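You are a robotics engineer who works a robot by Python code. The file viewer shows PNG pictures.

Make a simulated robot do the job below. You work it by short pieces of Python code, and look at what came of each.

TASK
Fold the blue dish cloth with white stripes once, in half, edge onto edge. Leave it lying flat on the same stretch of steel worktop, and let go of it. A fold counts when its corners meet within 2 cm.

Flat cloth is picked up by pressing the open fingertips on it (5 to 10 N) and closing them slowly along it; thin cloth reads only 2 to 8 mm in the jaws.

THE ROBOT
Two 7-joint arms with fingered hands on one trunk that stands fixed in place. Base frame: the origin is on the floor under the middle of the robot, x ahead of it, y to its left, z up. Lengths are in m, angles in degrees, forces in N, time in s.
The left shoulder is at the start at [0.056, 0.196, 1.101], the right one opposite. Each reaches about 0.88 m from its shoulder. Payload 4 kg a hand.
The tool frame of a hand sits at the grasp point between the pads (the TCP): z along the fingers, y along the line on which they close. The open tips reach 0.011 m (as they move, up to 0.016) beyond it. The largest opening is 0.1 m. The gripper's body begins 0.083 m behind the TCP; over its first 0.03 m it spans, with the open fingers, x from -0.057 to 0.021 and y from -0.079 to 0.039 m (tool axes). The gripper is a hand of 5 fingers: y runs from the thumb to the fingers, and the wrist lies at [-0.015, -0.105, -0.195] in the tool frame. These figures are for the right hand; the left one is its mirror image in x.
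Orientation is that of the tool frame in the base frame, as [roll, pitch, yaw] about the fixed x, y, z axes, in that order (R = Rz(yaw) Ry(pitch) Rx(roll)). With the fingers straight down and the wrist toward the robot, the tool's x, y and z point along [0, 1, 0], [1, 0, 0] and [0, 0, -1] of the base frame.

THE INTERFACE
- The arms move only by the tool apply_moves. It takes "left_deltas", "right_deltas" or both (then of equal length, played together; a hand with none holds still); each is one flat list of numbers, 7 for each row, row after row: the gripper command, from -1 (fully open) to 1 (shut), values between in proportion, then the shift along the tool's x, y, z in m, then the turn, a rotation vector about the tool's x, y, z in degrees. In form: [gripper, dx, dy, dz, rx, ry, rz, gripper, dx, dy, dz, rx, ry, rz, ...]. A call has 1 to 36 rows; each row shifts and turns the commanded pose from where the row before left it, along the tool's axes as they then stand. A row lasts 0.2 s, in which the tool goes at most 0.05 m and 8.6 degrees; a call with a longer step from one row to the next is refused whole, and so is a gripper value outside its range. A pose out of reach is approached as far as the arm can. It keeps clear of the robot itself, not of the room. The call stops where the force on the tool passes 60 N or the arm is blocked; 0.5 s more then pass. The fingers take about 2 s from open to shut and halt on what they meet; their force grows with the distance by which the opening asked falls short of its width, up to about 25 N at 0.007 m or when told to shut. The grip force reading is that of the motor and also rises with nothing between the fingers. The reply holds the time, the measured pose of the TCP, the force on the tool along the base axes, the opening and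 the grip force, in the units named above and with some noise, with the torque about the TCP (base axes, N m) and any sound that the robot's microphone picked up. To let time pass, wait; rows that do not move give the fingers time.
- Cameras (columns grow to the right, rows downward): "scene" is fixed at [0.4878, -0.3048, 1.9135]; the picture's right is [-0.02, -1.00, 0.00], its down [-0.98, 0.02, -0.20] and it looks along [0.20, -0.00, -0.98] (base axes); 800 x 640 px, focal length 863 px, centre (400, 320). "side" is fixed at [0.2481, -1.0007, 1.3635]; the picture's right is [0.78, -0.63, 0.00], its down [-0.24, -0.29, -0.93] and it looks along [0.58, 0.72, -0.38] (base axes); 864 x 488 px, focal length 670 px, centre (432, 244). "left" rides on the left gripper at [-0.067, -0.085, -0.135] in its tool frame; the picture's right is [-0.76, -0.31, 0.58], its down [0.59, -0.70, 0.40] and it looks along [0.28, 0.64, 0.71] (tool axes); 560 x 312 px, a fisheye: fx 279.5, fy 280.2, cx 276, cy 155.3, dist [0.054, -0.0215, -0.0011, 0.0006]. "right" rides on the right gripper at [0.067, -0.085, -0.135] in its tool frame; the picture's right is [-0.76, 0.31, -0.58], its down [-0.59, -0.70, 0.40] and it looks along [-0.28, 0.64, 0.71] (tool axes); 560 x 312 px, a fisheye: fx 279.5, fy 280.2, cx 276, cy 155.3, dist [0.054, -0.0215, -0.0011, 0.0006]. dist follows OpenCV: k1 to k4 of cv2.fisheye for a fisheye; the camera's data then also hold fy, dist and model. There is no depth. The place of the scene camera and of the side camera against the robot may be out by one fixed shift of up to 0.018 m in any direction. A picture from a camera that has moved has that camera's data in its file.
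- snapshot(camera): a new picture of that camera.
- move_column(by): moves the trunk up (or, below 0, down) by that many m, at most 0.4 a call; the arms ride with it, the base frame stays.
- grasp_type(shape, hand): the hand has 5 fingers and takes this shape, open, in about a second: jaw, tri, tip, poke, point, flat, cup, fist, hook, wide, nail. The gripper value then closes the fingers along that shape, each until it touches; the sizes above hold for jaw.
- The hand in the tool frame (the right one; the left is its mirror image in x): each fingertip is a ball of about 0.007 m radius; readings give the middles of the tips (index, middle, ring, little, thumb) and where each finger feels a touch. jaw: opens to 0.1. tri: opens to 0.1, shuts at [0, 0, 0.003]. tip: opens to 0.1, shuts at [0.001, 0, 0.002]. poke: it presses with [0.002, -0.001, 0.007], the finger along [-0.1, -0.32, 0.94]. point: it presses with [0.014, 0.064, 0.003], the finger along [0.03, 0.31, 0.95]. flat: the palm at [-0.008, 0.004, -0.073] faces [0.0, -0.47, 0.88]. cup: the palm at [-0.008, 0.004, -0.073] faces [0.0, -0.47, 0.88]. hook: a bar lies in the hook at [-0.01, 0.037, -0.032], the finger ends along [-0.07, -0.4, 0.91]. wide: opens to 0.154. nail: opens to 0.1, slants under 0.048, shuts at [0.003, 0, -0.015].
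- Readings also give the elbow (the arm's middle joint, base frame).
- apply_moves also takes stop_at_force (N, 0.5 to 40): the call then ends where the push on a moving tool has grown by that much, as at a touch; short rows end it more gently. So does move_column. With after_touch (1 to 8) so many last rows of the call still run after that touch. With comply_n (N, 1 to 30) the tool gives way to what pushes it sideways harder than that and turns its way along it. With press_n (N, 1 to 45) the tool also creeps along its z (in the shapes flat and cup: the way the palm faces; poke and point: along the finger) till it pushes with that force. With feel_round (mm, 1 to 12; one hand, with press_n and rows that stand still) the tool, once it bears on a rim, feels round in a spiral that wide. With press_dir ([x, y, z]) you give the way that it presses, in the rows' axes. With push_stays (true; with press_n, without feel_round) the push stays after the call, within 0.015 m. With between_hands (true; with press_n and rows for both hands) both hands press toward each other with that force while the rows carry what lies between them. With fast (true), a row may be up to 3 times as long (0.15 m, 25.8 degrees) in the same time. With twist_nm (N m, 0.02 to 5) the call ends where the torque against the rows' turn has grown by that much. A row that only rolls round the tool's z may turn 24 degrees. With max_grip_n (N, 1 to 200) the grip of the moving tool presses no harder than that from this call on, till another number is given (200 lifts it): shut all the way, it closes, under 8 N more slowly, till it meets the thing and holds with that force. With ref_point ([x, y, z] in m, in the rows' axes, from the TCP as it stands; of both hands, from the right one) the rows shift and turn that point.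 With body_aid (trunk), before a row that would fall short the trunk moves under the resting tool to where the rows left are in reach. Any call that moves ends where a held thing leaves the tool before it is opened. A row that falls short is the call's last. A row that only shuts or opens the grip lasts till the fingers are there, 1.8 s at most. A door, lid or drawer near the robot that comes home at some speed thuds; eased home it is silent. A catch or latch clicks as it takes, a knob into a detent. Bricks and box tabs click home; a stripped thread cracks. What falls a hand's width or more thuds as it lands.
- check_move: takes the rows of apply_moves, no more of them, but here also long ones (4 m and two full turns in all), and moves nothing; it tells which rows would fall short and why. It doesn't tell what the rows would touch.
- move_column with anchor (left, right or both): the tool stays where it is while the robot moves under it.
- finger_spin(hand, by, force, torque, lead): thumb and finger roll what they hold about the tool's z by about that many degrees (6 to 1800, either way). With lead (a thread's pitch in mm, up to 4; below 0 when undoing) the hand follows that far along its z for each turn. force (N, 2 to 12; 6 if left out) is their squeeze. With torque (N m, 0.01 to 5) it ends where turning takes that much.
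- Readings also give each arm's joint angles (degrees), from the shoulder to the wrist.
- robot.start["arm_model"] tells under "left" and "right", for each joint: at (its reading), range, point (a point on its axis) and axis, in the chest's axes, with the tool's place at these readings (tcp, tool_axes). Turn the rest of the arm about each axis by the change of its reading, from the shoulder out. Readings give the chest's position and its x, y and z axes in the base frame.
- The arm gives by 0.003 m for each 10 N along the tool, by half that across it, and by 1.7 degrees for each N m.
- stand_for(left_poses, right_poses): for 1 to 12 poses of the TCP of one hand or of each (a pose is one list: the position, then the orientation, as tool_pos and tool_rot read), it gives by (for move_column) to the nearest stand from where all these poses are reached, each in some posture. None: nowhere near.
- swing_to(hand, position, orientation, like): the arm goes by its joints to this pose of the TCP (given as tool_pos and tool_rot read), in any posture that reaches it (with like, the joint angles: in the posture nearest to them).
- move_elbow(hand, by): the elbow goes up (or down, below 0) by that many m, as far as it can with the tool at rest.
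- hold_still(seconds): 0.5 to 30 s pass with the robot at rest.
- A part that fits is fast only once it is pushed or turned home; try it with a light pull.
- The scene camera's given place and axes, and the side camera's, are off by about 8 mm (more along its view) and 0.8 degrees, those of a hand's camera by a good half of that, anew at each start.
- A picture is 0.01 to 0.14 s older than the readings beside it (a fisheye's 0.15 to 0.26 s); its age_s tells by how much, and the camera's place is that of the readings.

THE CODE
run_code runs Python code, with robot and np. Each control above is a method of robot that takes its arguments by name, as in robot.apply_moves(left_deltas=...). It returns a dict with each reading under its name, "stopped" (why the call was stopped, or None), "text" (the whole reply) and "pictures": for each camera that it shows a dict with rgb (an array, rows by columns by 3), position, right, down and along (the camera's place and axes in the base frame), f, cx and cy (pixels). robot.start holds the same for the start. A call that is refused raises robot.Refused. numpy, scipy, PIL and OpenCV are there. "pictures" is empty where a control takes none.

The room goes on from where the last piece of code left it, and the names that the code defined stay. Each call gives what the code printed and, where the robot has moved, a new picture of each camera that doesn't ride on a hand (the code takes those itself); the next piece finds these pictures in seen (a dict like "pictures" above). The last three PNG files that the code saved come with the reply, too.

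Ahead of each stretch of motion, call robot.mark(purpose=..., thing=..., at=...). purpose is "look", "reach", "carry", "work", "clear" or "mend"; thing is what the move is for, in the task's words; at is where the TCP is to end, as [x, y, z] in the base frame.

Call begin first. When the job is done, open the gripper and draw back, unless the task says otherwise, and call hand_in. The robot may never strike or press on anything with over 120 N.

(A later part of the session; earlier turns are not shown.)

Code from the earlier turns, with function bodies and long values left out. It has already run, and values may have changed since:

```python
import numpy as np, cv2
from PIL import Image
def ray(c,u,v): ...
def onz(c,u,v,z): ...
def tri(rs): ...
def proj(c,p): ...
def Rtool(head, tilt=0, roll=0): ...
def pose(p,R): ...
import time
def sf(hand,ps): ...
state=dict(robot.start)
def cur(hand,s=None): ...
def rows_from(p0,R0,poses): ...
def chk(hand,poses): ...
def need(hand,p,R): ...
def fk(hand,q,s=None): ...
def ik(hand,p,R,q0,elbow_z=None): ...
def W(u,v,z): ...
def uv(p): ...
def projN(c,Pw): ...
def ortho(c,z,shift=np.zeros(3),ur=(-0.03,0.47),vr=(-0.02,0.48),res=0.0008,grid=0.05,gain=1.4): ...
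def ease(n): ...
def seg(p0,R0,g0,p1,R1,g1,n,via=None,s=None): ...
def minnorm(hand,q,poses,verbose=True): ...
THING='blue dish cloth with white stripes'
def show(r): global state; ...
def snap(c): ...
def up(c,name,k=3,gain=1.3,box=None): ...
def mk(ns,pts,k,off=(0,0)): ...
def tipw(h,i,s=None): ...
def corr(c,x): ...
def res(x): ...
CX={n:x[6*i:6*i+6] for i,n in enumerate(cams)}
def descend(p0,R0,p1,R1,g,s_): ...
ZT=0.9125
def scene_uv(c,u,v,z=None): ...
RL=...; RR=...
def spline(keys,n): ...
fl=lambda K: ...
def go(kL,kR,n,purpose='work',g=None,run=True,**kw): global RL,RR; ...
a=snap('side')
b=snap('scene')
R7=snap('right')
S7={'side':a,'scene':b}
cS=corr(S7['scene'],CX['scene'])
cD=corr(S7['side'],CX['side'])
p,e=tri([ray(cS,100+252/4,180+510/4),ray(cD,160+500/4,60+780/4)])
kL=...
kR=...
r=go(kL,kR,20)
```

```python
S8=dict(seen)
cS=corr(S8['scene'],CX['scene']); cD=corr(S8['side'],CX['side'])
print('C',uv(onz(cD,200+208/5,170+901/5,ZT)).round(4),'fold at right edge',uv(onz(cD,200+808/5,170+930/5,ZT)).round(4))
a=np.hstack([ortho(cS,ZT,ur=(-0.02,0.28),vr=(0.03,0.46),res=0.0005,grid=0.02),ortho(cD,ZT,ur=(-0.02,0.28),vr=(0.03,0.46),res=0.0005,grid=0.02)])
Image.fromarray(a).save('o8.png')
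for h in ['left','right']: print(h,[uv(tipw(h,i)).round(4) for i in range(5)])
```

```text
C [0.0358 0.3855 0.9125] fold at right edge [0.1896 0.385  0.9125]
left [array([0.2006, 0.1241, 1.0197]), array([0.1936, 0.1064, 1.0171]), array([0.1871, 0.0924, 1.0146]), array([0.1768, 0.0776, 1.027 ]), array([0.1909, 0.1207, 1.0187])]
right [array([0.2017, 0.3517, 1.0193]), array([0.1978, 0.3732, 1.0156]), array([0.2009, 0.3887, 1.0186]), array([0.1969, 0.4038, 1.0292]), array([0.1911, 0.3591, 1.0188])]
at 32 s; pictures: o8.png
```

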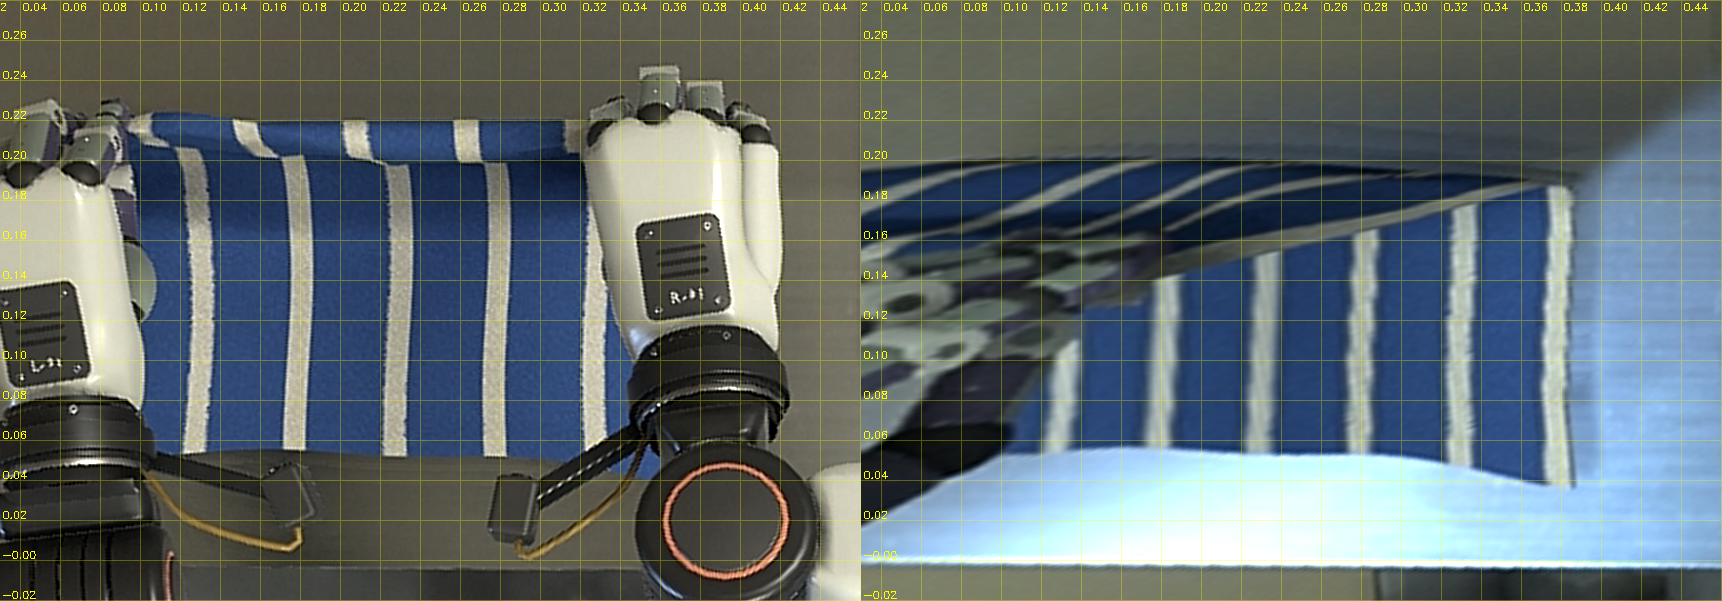

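```python
kL=[(0.19,0.12,1.018,-36,43),(0.155,0.118,1.008,-38,31),(0.12,0.116,0.99,-40,17),(0.085,0.114,0.962,-40,5)]
kR=[(0.192,0.362,1.018,-36,30),(0.154,0.359,1.008,-36,21),(0.115,0.356,0.99,-36,11),(0.077,0.354,0.962,-36,2)]
_=minnorm('left',state['left_joint angles'],fl(kL))
_=minnorm('right',state['right_joint angles'],fl(kR))
r=go(kL,kR,15)
if r:
    R9=snap('right'); L9=snap('left'); up(R9,'r9.png',3); up(L9,'l9.png',3)
    up(snap('side'),'s9.png',6,1.4,(200,200,440,380))
```

```text
[0.19  0.12  1.018] [ 93. -11. -80.  28.  69. -12.  10.] elbow [-0.331  0.202  1.086] err 0.0
[0.155 0.118 1.008] [ 96.  -5. -81.  38.  74. -27.   8.] elbow [-0.35   0.171  1.099] err 0.0
[0.12  0.116 0.99 ] [ 98.  -5. -80.  35.  83. -42.  -1.] elbow [-0.349  0.172  1.114] err 0.0
[0.085 0.114 0.962] [ 99.  -6. -81.  33.  86. -54.  -3.] elbow [-0.347  0.176  1.117] err 0.0
[0.192 0.362 1.018] [105.  62. -95. 108.  28. -83.  86.] elbow [-0.021  0.722  1.126] err 0.0
[0.154 0.359 1.008] [106.  61. -93. 110.  38. -87.  85.] elbow [-0.02   0.716  1.131] err 0.0
[0.115 0.356 0.99 ] [106.  60. -91. 111.  49. -91.  85.] elbow [-0.019  0.709  1.133] err 0.0
[0.077 0.354 0.962] [104.  59. -90. 112.  57. -93.  87.] elbow [-0.018  0.702  1.128] err 0.0
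every row is in reach
stopped: None t 35.6
left uv [0.086  0.1152 0.959 ] rot [175.1, 0.1, 50.0] F [-0.3, -0.7, -0.4] T [0.02, 0.03, 0.01] gap 0.0002 grip 25.1 
   q [99.3, -5.8, -82.9, 31.8, 87.3, -53.8, -3.0] elbow [-0.345  0.178  1.118] 
   tips [[-0.0061, 0.0105, 0.0032], [0.0125, 0.0056, 0.0022], [0.0273, 0.0008, 0.0011], [0.0435, 0.0033, -0.0134], [-0.0012, 0.0041, -0.0019]]
right uv [0.0764 0.3545 0.96  ] rot [178.1, 0.0, 54.0] F [0.3, 0.0, -0.1] T [0.0, -0.01, -0.03] gap 0.0053 grip 25.1 
   q [105.6, 58.5, -91.7, 111.8, 57.3, -92.4, 87.3] elbow [-0.017  0.704  1.129] 
   tips [[0.0089, 0.0117, 0.0026], [-0.0113, 0.0034, 0.0027], [-0.0271, 0.0056, 0.0005], [-0.0415, 0.0056, -0.0117], [0.0036, 0.0011, -0.0024]]
chest [0.0375, 0.0005, 1.1014]
{"left joints allow a turn about the tool's z of": [10.0, -50.0], "right joints allow a turn about the tool's z of": [110.0, -230.0]}
at 36 s; pictures: scene, side, r9.png, l9.png, s9.png
```

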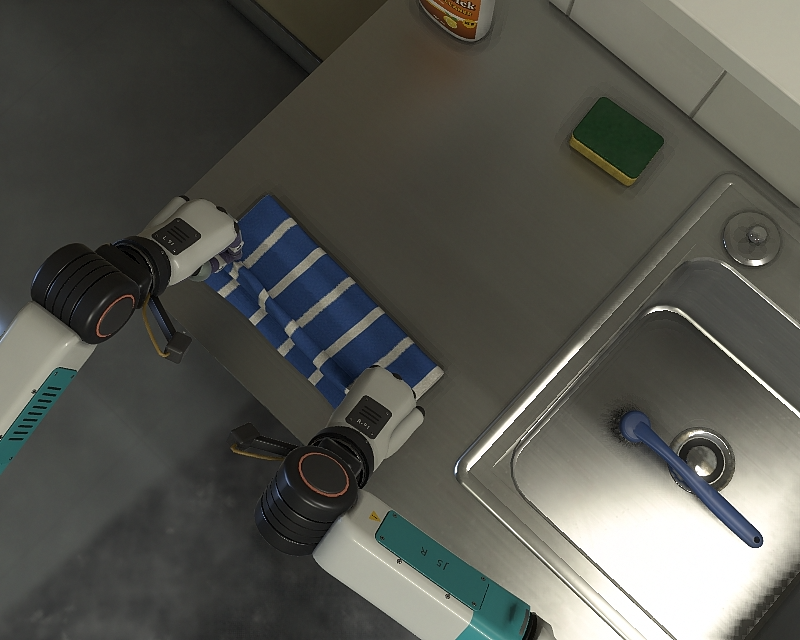

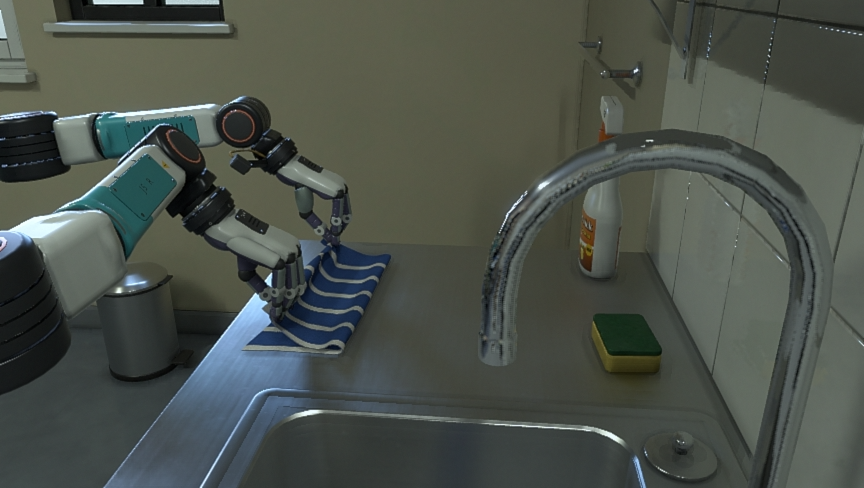

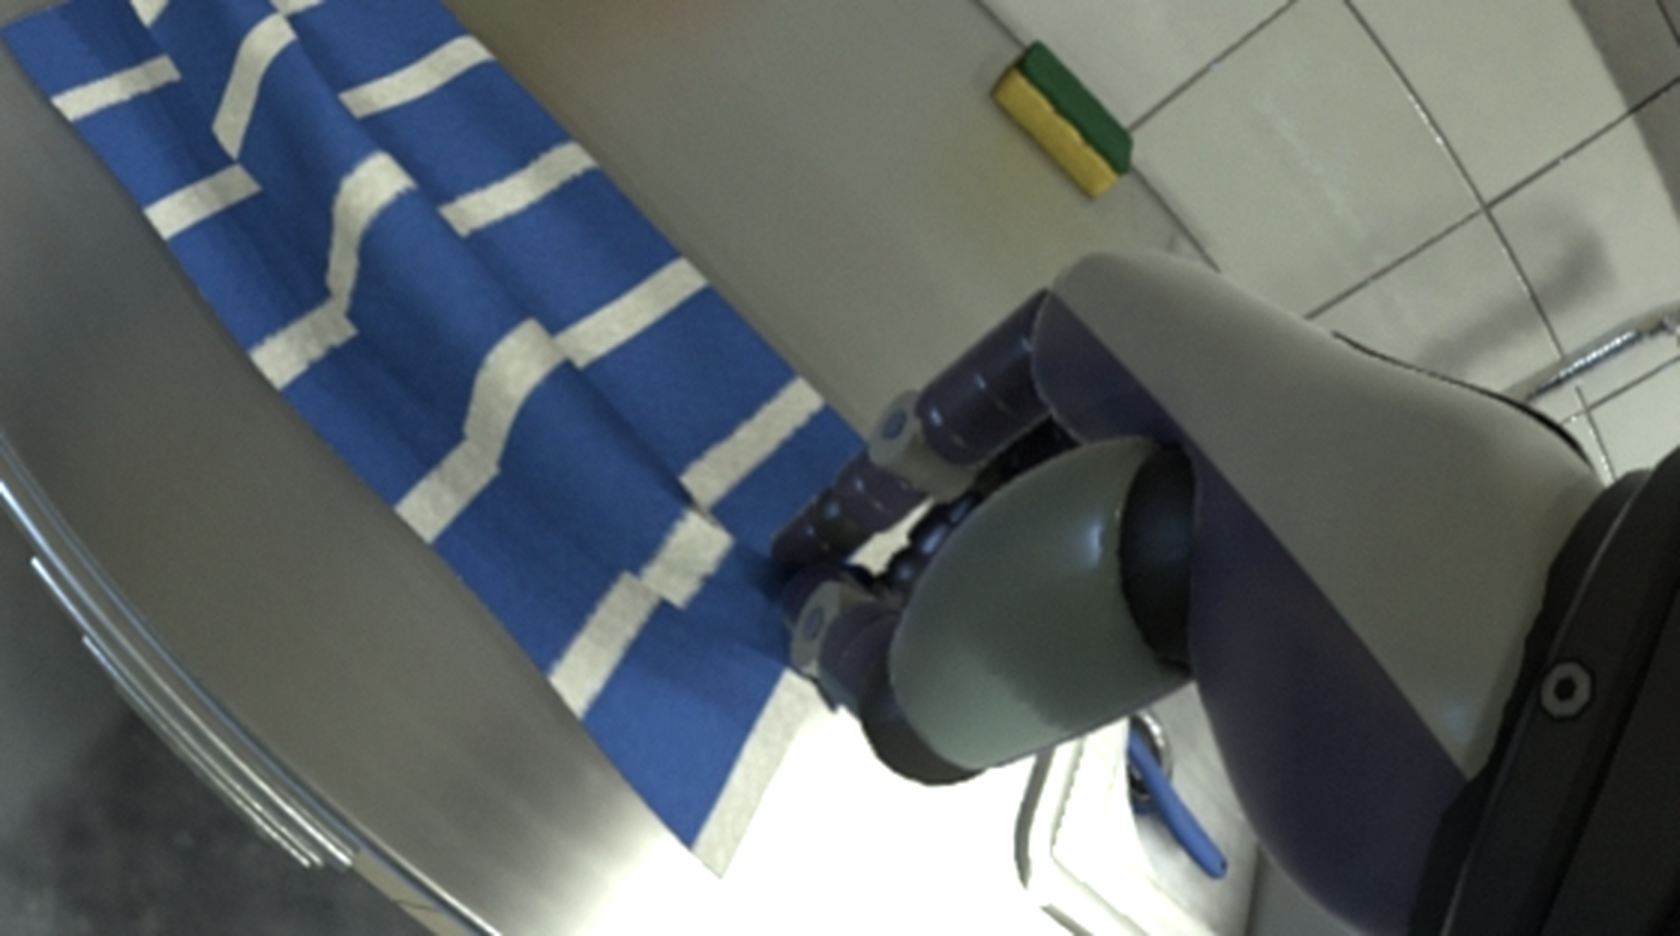

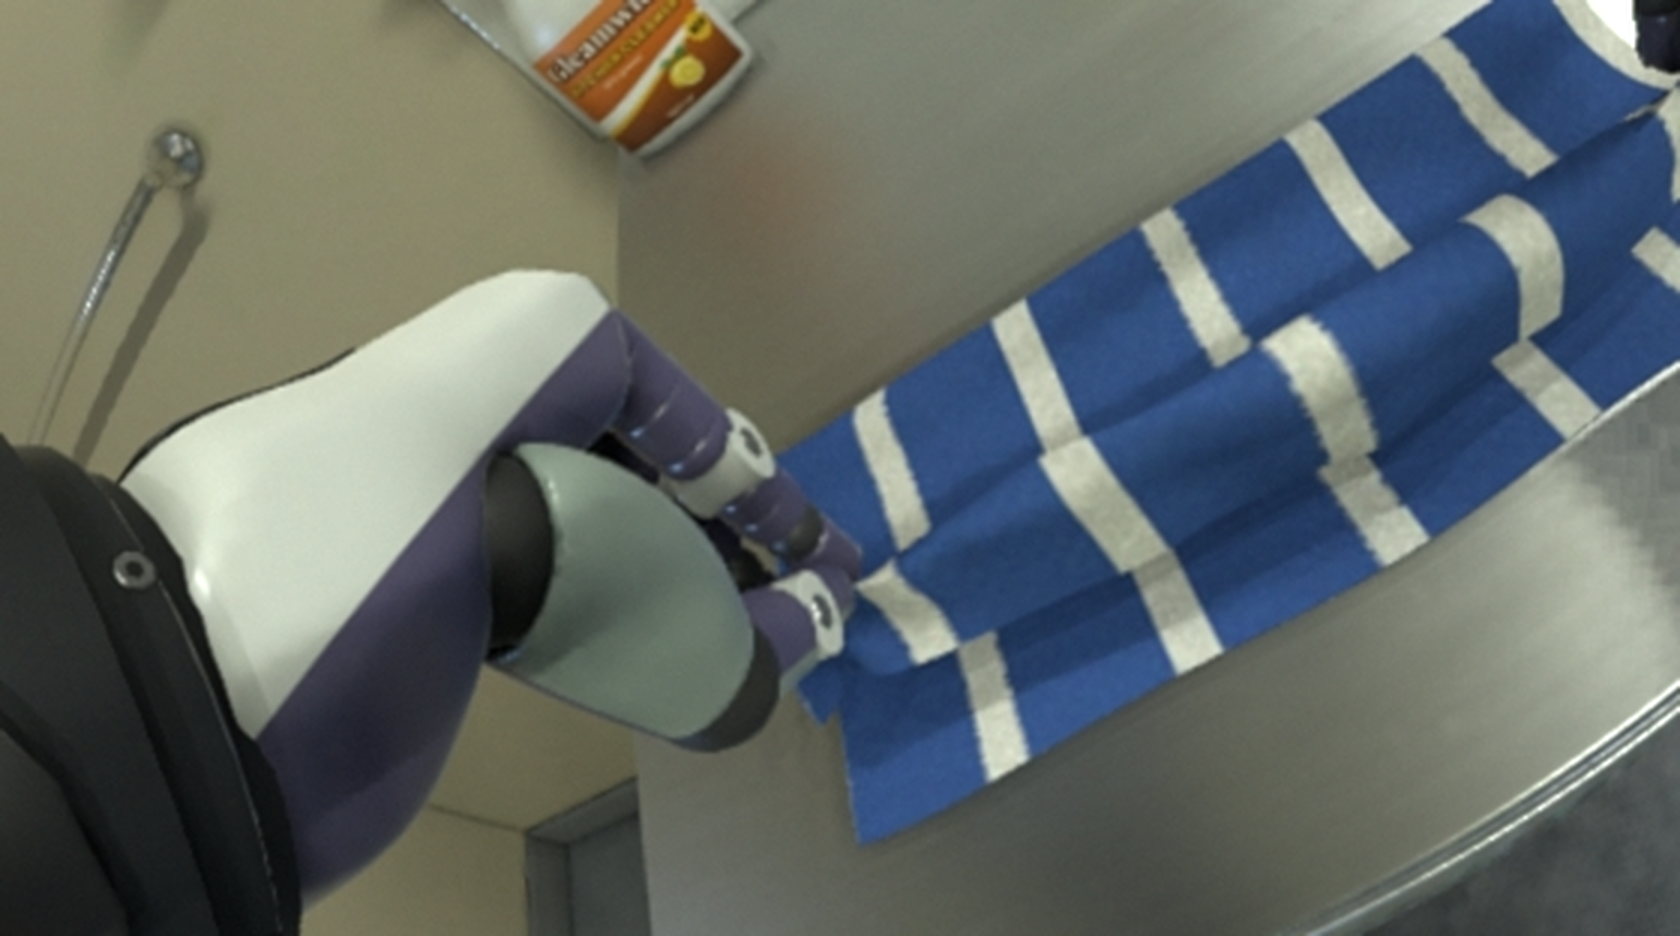

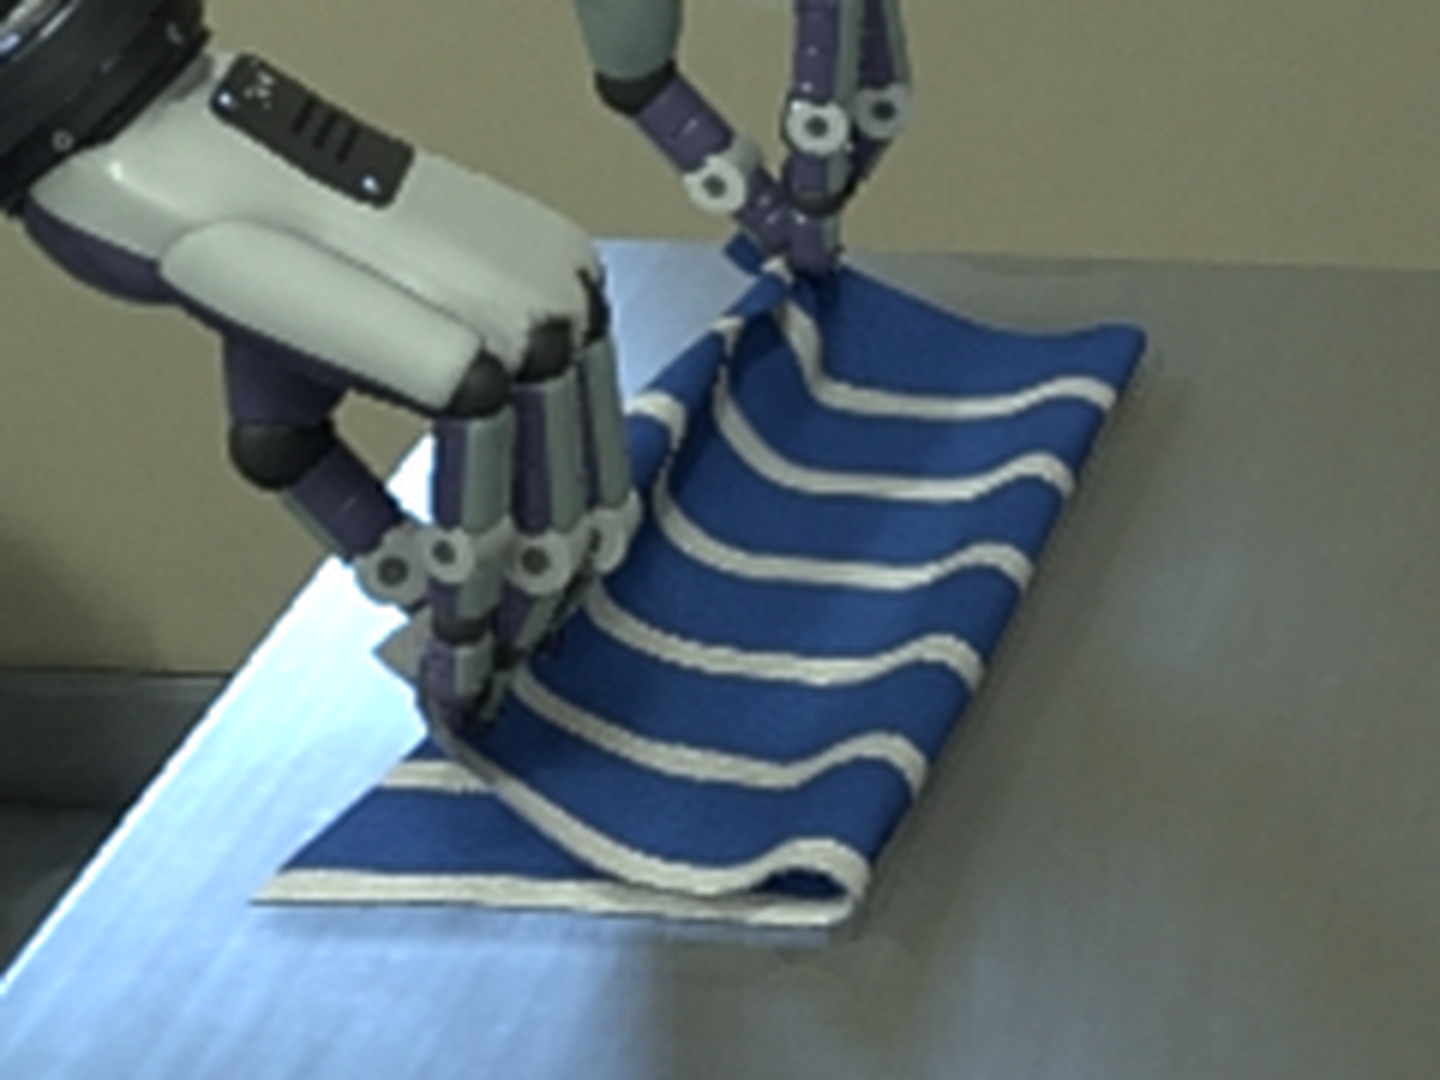

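```python
S9=dict(seen)
cR=corr(R9,CX['right']); cL=corr(L9,CX['left']); cS=corr(S9['scene'],CX['scene']); cD=corr(S9['side'],CX['side'])
for n,a,b in [('n2a',(212,131),(1123,573)),('n2b',(236,160),(1171,551)),('n3a',(327,283),(1335,466)),('n3b',(345,317),(1378,450)),('n4a',(464,440),(1522,338)),('n4b',(497,470),(1561,315)),('B',(0,30),(861,845)),('f1a',(52,101),(990,782)),('f3a',(248,354),(1385,565))]:
    p,e=tri([ray(cR,a[0]/3,a[1]/3),ray(cL,b[0]/3,b[1]/3)]); print(n,uv(p).round(4),np.round(e,4))
print('B',uv(onz(cL,861/3,845/3,ZT)).round(4),'C',uv(onz(cR,721/3,878/3,ZT)).round(4),uv(onz(cD,200+250/6,200+902/6,ZT)).round(4))
p,e=tri([ray(cL,822/3,725/3),ray(cD,200+724/6,200+252/6)]); print('A',uv(p).round(4),e)
p,e=tri([ray(cR,836/3,712/3),ray(cD,200+373/6,200+652/6)]); print('D',uv(p).round(4),e)
print('fold',uv(onz(cS,271,194,0.92)).round(4),uv(onz(cS,355,284,0.92)).round(4),uv(onz(cS,445,372,0.92)).round(4))
print('fold side',uv(onz(cD,200+1147/6,200+345/6,0.92)).round(4),uv(onz(cD,200+868/6,200+880/6,0.92)).round(4))
for h in ['left','right']: print(h,[uv(tipw(h,i)).round(4) for i in range(5)])
```

```text
n2a [0.0756 0.1712 0.9265] [0. 0.]
n2b [0.075  0.1825 0.9261] [0.0005 0.0005]
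n3a [0.0738 0.2224 0.9211] [0.0005 0.0005]
n3b [0.0713 0.2321 0.9208] [0.0004 0.0004]
n4a [0.0707 0.2732 0.9234] [0.0006 0.0006]
n4b [0.0693 0.2834 0.9253] [0.0001 0.0001]
B [0.0525 0.0813 0.9091] [0.0003 0.0003]
f1a [0.0538 0.1195 0.9087] [0.0002 0.0002]
f3a [0.0524 0.2208 0.9099] [0.0001 0.0001]
B [0.051  0.0834 0.9125] C [0.0351 0.3817 0.9125] [0.036  0.3859 0.9125]
A [0.0678 0.1012 0.9472] [np.float64(0.0006737633578123365), np.float64(0.0006737633578123972)]
D [0.0598 0.3642 0.9614] [np.float64(0.00038309937708603793), np.float64(0.0003830993770859957)]
fold [0.1828 0.084  0.92  ] [0.1712 0.2347 0.92  ] [0.1666 0.383  0.92  ]
fold side [0.1822 0.09   0.92  ] [0.1669 0.3772 0.92  ]
left [array([0.0972, 0.1204, 0.9567]), array([0.0907, 0.1023, 0.9573]), array([0.0847, 0.0879, 0.9579]), array([0.0846, 0.0717, 0.9726]), array([0.09  , 0.1161, 0.9612])]
right [array([0.0867, 0.344 , 0.9578]), array([0.0816, 0.3652, 0.9574]), array([0.086 , 0.3805, 0.9597]), array([0.0878, 0.3948, 0.9719]), array([0.0769, 0.3508, 0.9624])]
at 36 s; pictures: none, as the robot has not moved
```

```python
kL=[(0.085,0.114,0.962,-40,5),(0.092,0.114,0.950,-40,7),(0.101,0.1135,0.939,-40,9),(0.105,0.1135,0.930,-40,10)]
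kR=[(0.077,0.354,0.962,-36,2),(0.083,0.354,0.950,-36,2),(0.091,0.3545,0.939,-36,2),(0.094,0.3545,0.929,-36,2)]
_=minnorm('left',state['left_joint angles'],fl(kL))
r=go(kL,kR,10,stop_at_force=3)
if r:
    R10=snap('right'); L10=snap('left'); up(R10,'r10.png',3); up(L10,'l10.png',3)
    up(snap('side'),'s10.png',6,1.4,(200,200,440,380))
```

```text
[0.085 0.114 0.962] [100.  -5. -83.  33.  87. -54.  -2.] elbow [-0.347  0.175  1.118] err 0.0
[0.092 0.114 0.95 ] [ 98.  -5. -83.  33.  86. -51.  -2.] elbow [-0.348  0.174  1.109] err 0.0
[0.101 0.113 0.939] [ 97.  -6. -83.  31.  86. -47.  -3.] elbow [-0.344  0.179  1.1  ] err 0.0
[0.105 0.114 0.93 ] [ 96.  -7. -83.  31.  86. -45.  -4.] elbow [-0.343  0.181  1.094] err 0.0
every row is in reach
stopped: None t 38.2
left uv [0.1059 0.1139 0.9273] rot [170.4, 0.0, 50.0] F [-0.6, 0.1, 0.9] T [0.0, 0.03, 0.03] gap 0.0002 grip 24.8 
   q [95.3, -7.1, -82.1, 29.9, 85.4, -46.0, -4.6] elbow [-0.342  0.181  1.095] 
   tips [[-0.0061, 0.0105, 0.0032], [0.0125, 0.0056, 0.0022], [0.0273, 0.0008, 0.0011], [0.0435, 0.0033, -0.0134], [-0.0012, 0.0041, -0.0019]]
right uv [0.0921 0.3543 0.9283] rot [178.1, 0.0, 54.0] F [0.3, 0.1, -0.3] T [-0.02, -0.03, 0.0] gap 0.0053 grip 25.4 
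   q [102.0, 59.0, -92.7, 109.7, 54.1, -88.4, 87.0] elbow [-0.017  0.705  1.114] 
   tips [[0.0089, 0.0117, 0.0026], [-0.0113, 0.0034, 0.0027], [-0.0271, 0.0056, 0.0005], [-0.0415, 0.0056, -0.0117], [0.0036, 0.0011, -0.0024]]
chest [0.0375, 0.0004, 1.1014]
{"left joints allow a turn about the tool's z of": [0.0, -50.0], "right joints allow a turn about the tool's z of": [110.0, -220.0]}
at 38 s; pictures: scene, side, r10.png, l10.png, s10.png
```

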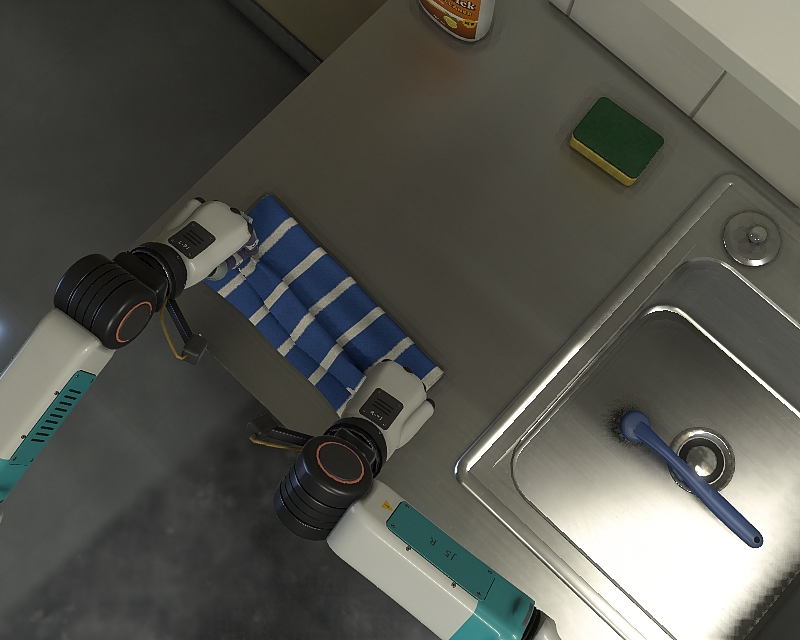

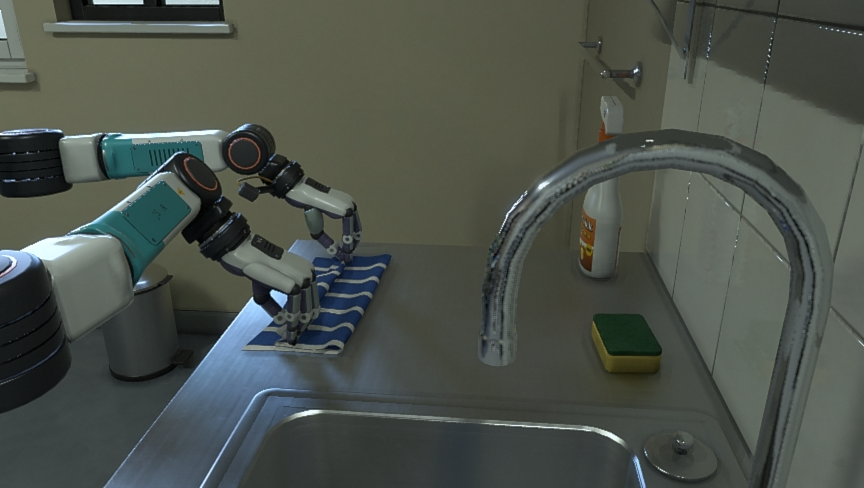

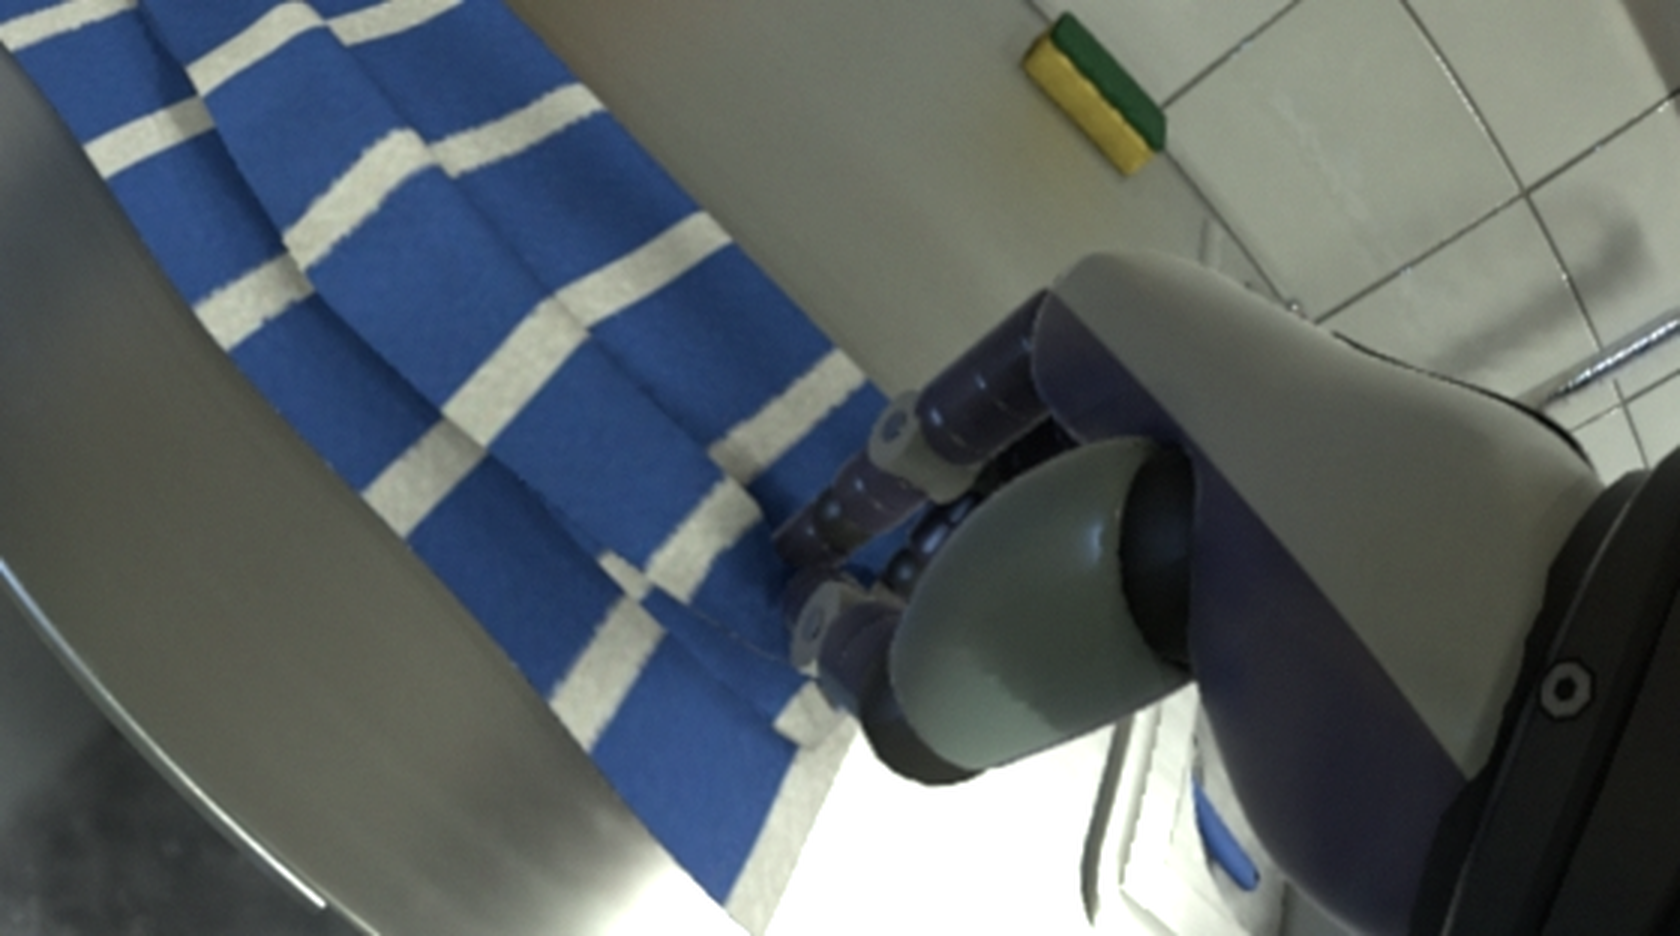

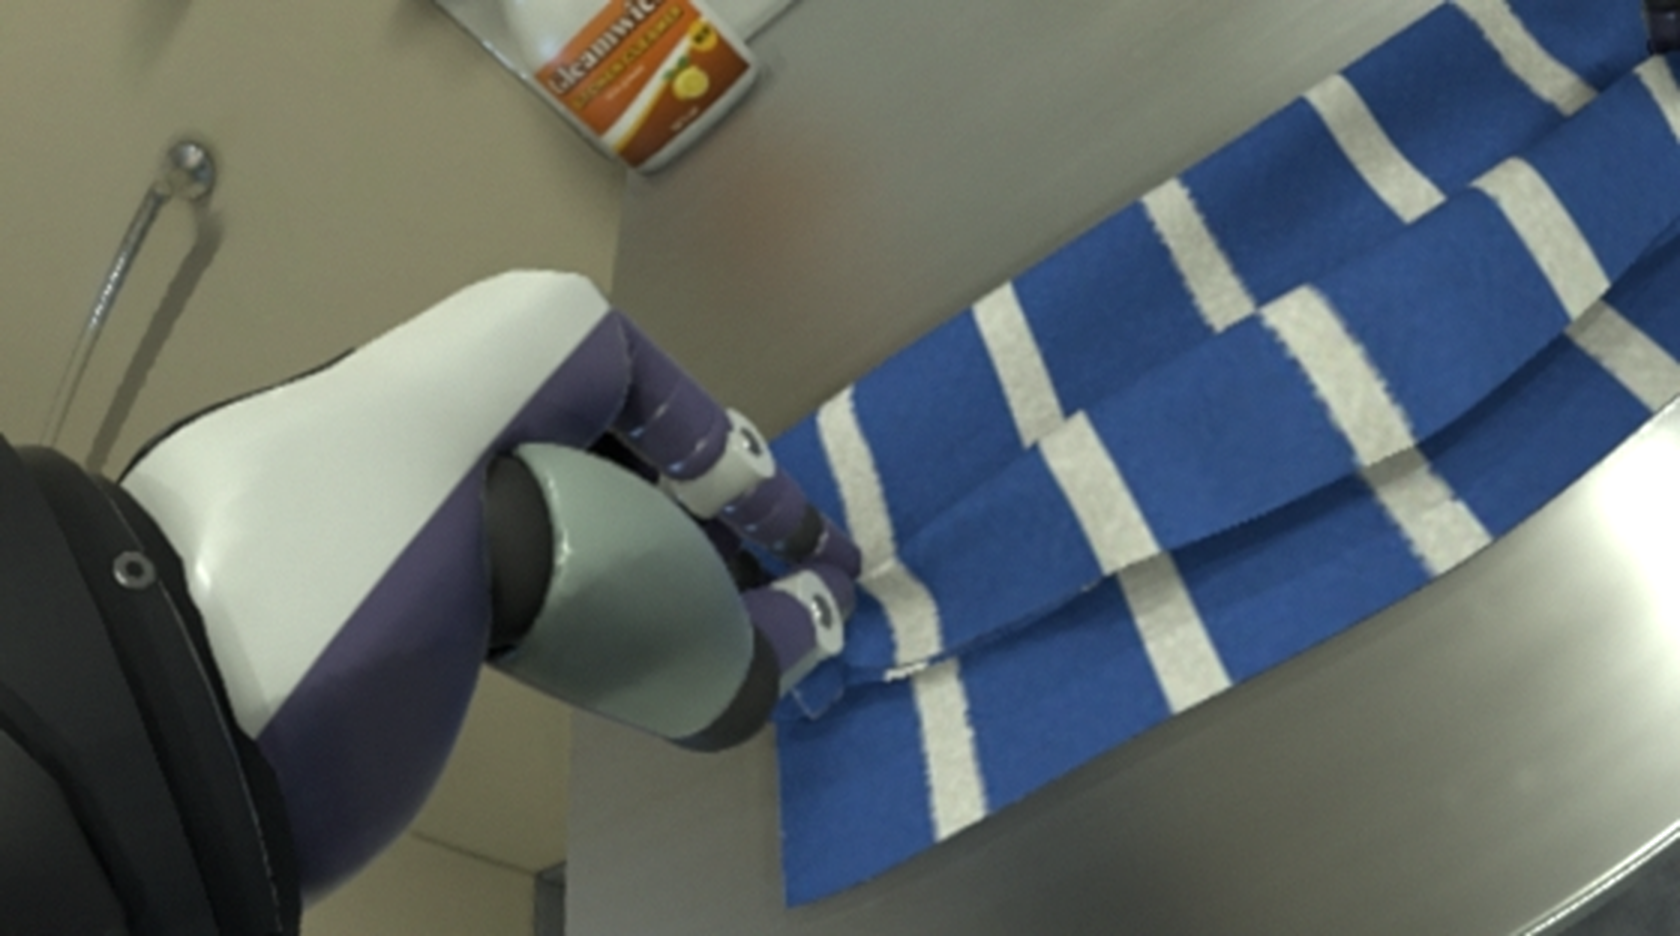

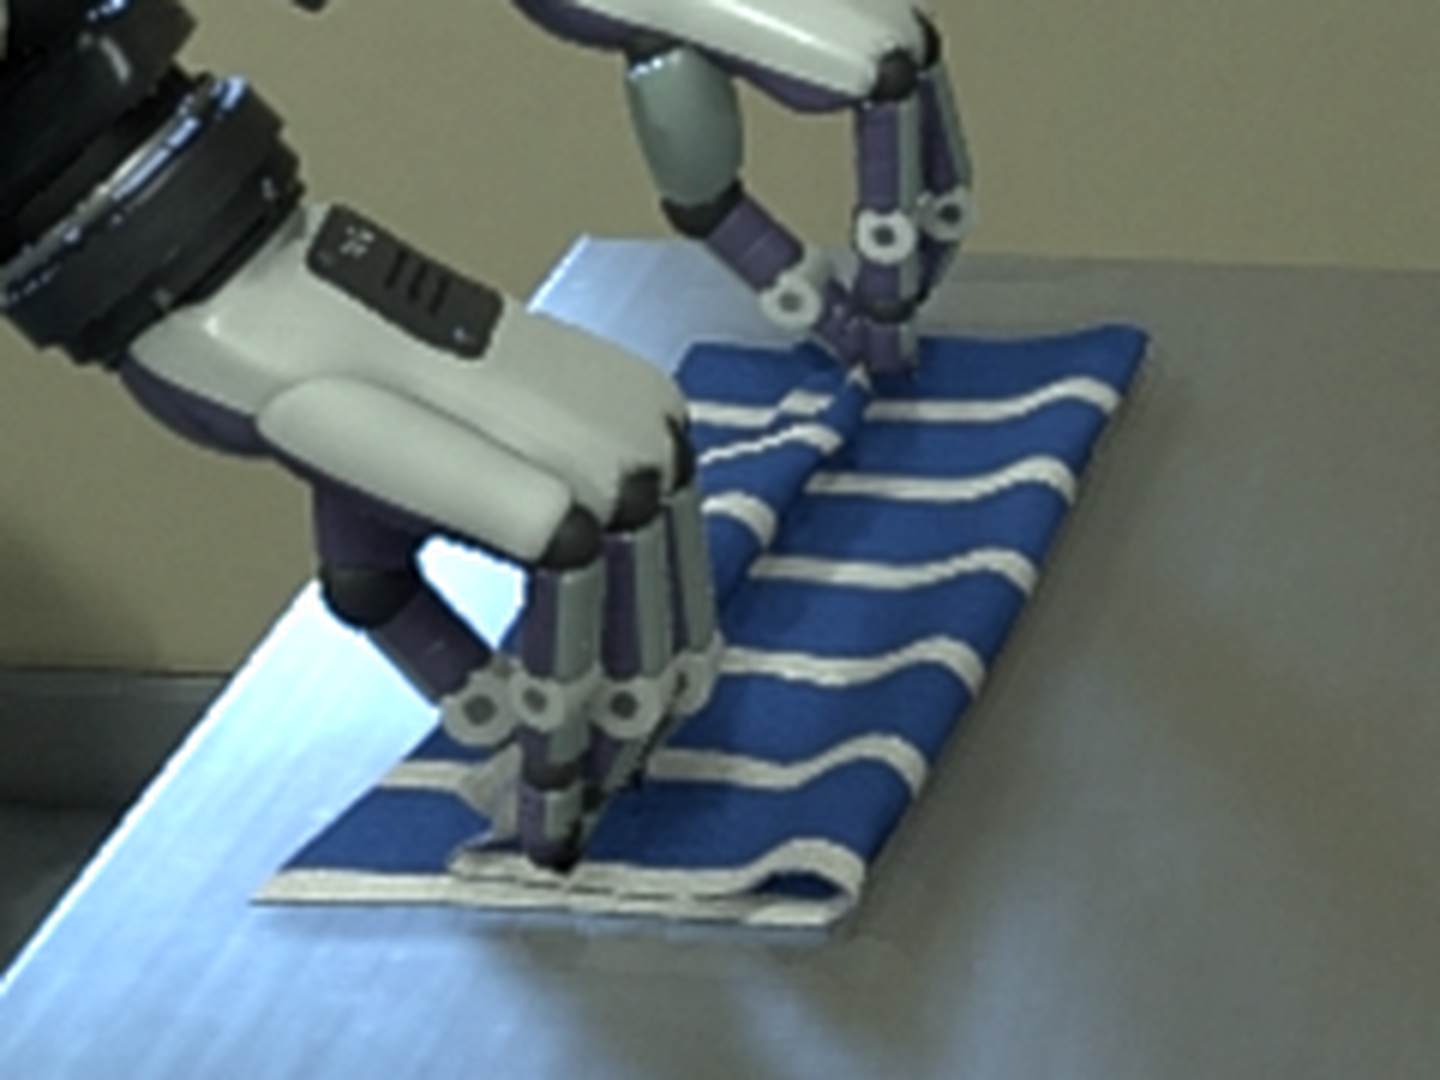

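```python
kL=[(0.105,0.1135,0.930,-40,10),(0.118,0.114,0.965,-40,15),(0.145,0.115,1.002,-39,26),(0.173,0.116,1.017,-37,37),(0.186,0.116,1.009,-36,42),(0.179,0.116,0.985,-37,38),(0.155,0.115,0.966,-39,29),(0.124,0.114,0.963,-40,17)]
kR=[(0.094,0.3545,0.929,-36,2),(0.107,0.355,0.965,-36,7),(0.134,0.356,1.002,-36,15),(0.163,0.357,1.017,-36,22),(0.176,0.357,1.009,-36,25),(0.168,0.357,0.985,-36,22),(0.144,0.356,0.966,-36,12),(0.114,0.3545,0.963,-36,3)]
_=minnorm('left',state['left_joint angles'],fl(kL))
r=go(kL,kR,26,purpose='mend')
if r:
    R11=snap('right'); L11=snap('left'); up(R11,'r11.png',3); up(L11,'l11.png',3)
    up(snap('side'),'s11.png',6,1.4,(200,200,440,380))
```

```text
[0.105 0.114 0.93 ] [ 95.  -7. -82.  31.  85. -46.  -4.] elbow [-0.343  0.181  1.093] err 0.0
[0.118 0.114 0.965] [ 97.  -6. -81.  32.  85. -43.  -3.] elbow [-0.345  0.178  1.104] err 0.0
[0.145 0.115 1.002] [ 97.  -5. -81.  35.  81. -32.   2.] elbow [-0.348  0.174  1.106] err 0.0
[0.173 0.116 1.017] [ 96.  -7. -83.  33.  74. -19.   9.] elbow [-0.342  0.183  1.096] err 0.0
[0.186 0.116 1.009] [ 94.  -9. -84.  29.  70. -12.  13.] elbow [-0.334  0.196  1.084] err 0.0
[0.179 0.116 0.985] [ 93.  -9. -84.  29.  79. -15.   4.] elbow [-0.335  0.195  1.08 ] err 0.0
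[0.155 0.115 0.966] [ 94.  -6. -84.  33.  83. -25.  -0.] elbow [-0.344  0.179  1.084] err 0.0
[0.124 0.114 0.963] [ 97.  -6. -84.  32.  87. -39.  -3.] elbow [-0.345  0.178  1.103] err 0.0
every row is in reach
stopped: None t 43.8
left uv [0.1256 0.1146 0.9624] rot [163.1, 0.3, 50.2] F [-0.4, -0.1, 0.3] T [-0.01, 0.01, -0.04] gap 0.0002 grip 24.9 
   q [96.2, -6.4, -83.4, 31.3, 87.1, -39.1, -3.5] elbow [-0.344  0.181  1.105] 
   tips [[-0.0061, 0.0105, 0.0032], [0.0125, 0.0056, 0.0022], [0.0273, 0.0008, 0.0011], [0.0435, 0.0033, -0.0134], [-0.0012, 0.0041, -0.0019]]
right uv [0.1137 0.355  0.9622] rot [177.0, -0.2, 54.1] F [-0.2, 0.0, -0.1] T [-0.04, 0.03, 0.01] gap 0.0053 grip 25.3 
   q [103.2, 58.7, -90.2, 106.0, 54.9, -88.8, 82.4] elbow [-0.019  0.706  1.126] 
   tips [[0.0089, 0.0117, 0.0026], [-0.0113, 0.0034, 0.0027], [-0.0271, 0.0056, 0.0005], [-0.0415, 0.0056, -0.0117], [0.0036, 0.0011, -0.0024]]
chest [0.0355, 0.0001, 1.1073]
{"left joints allow a turn about the tool's z of": [0.0, 0.0], "right joints allow a turn about the tool's z of": [130.0, -170.0]}
at 44 s; pictures: scene, side, r11.png, l11.png, s11.png
```

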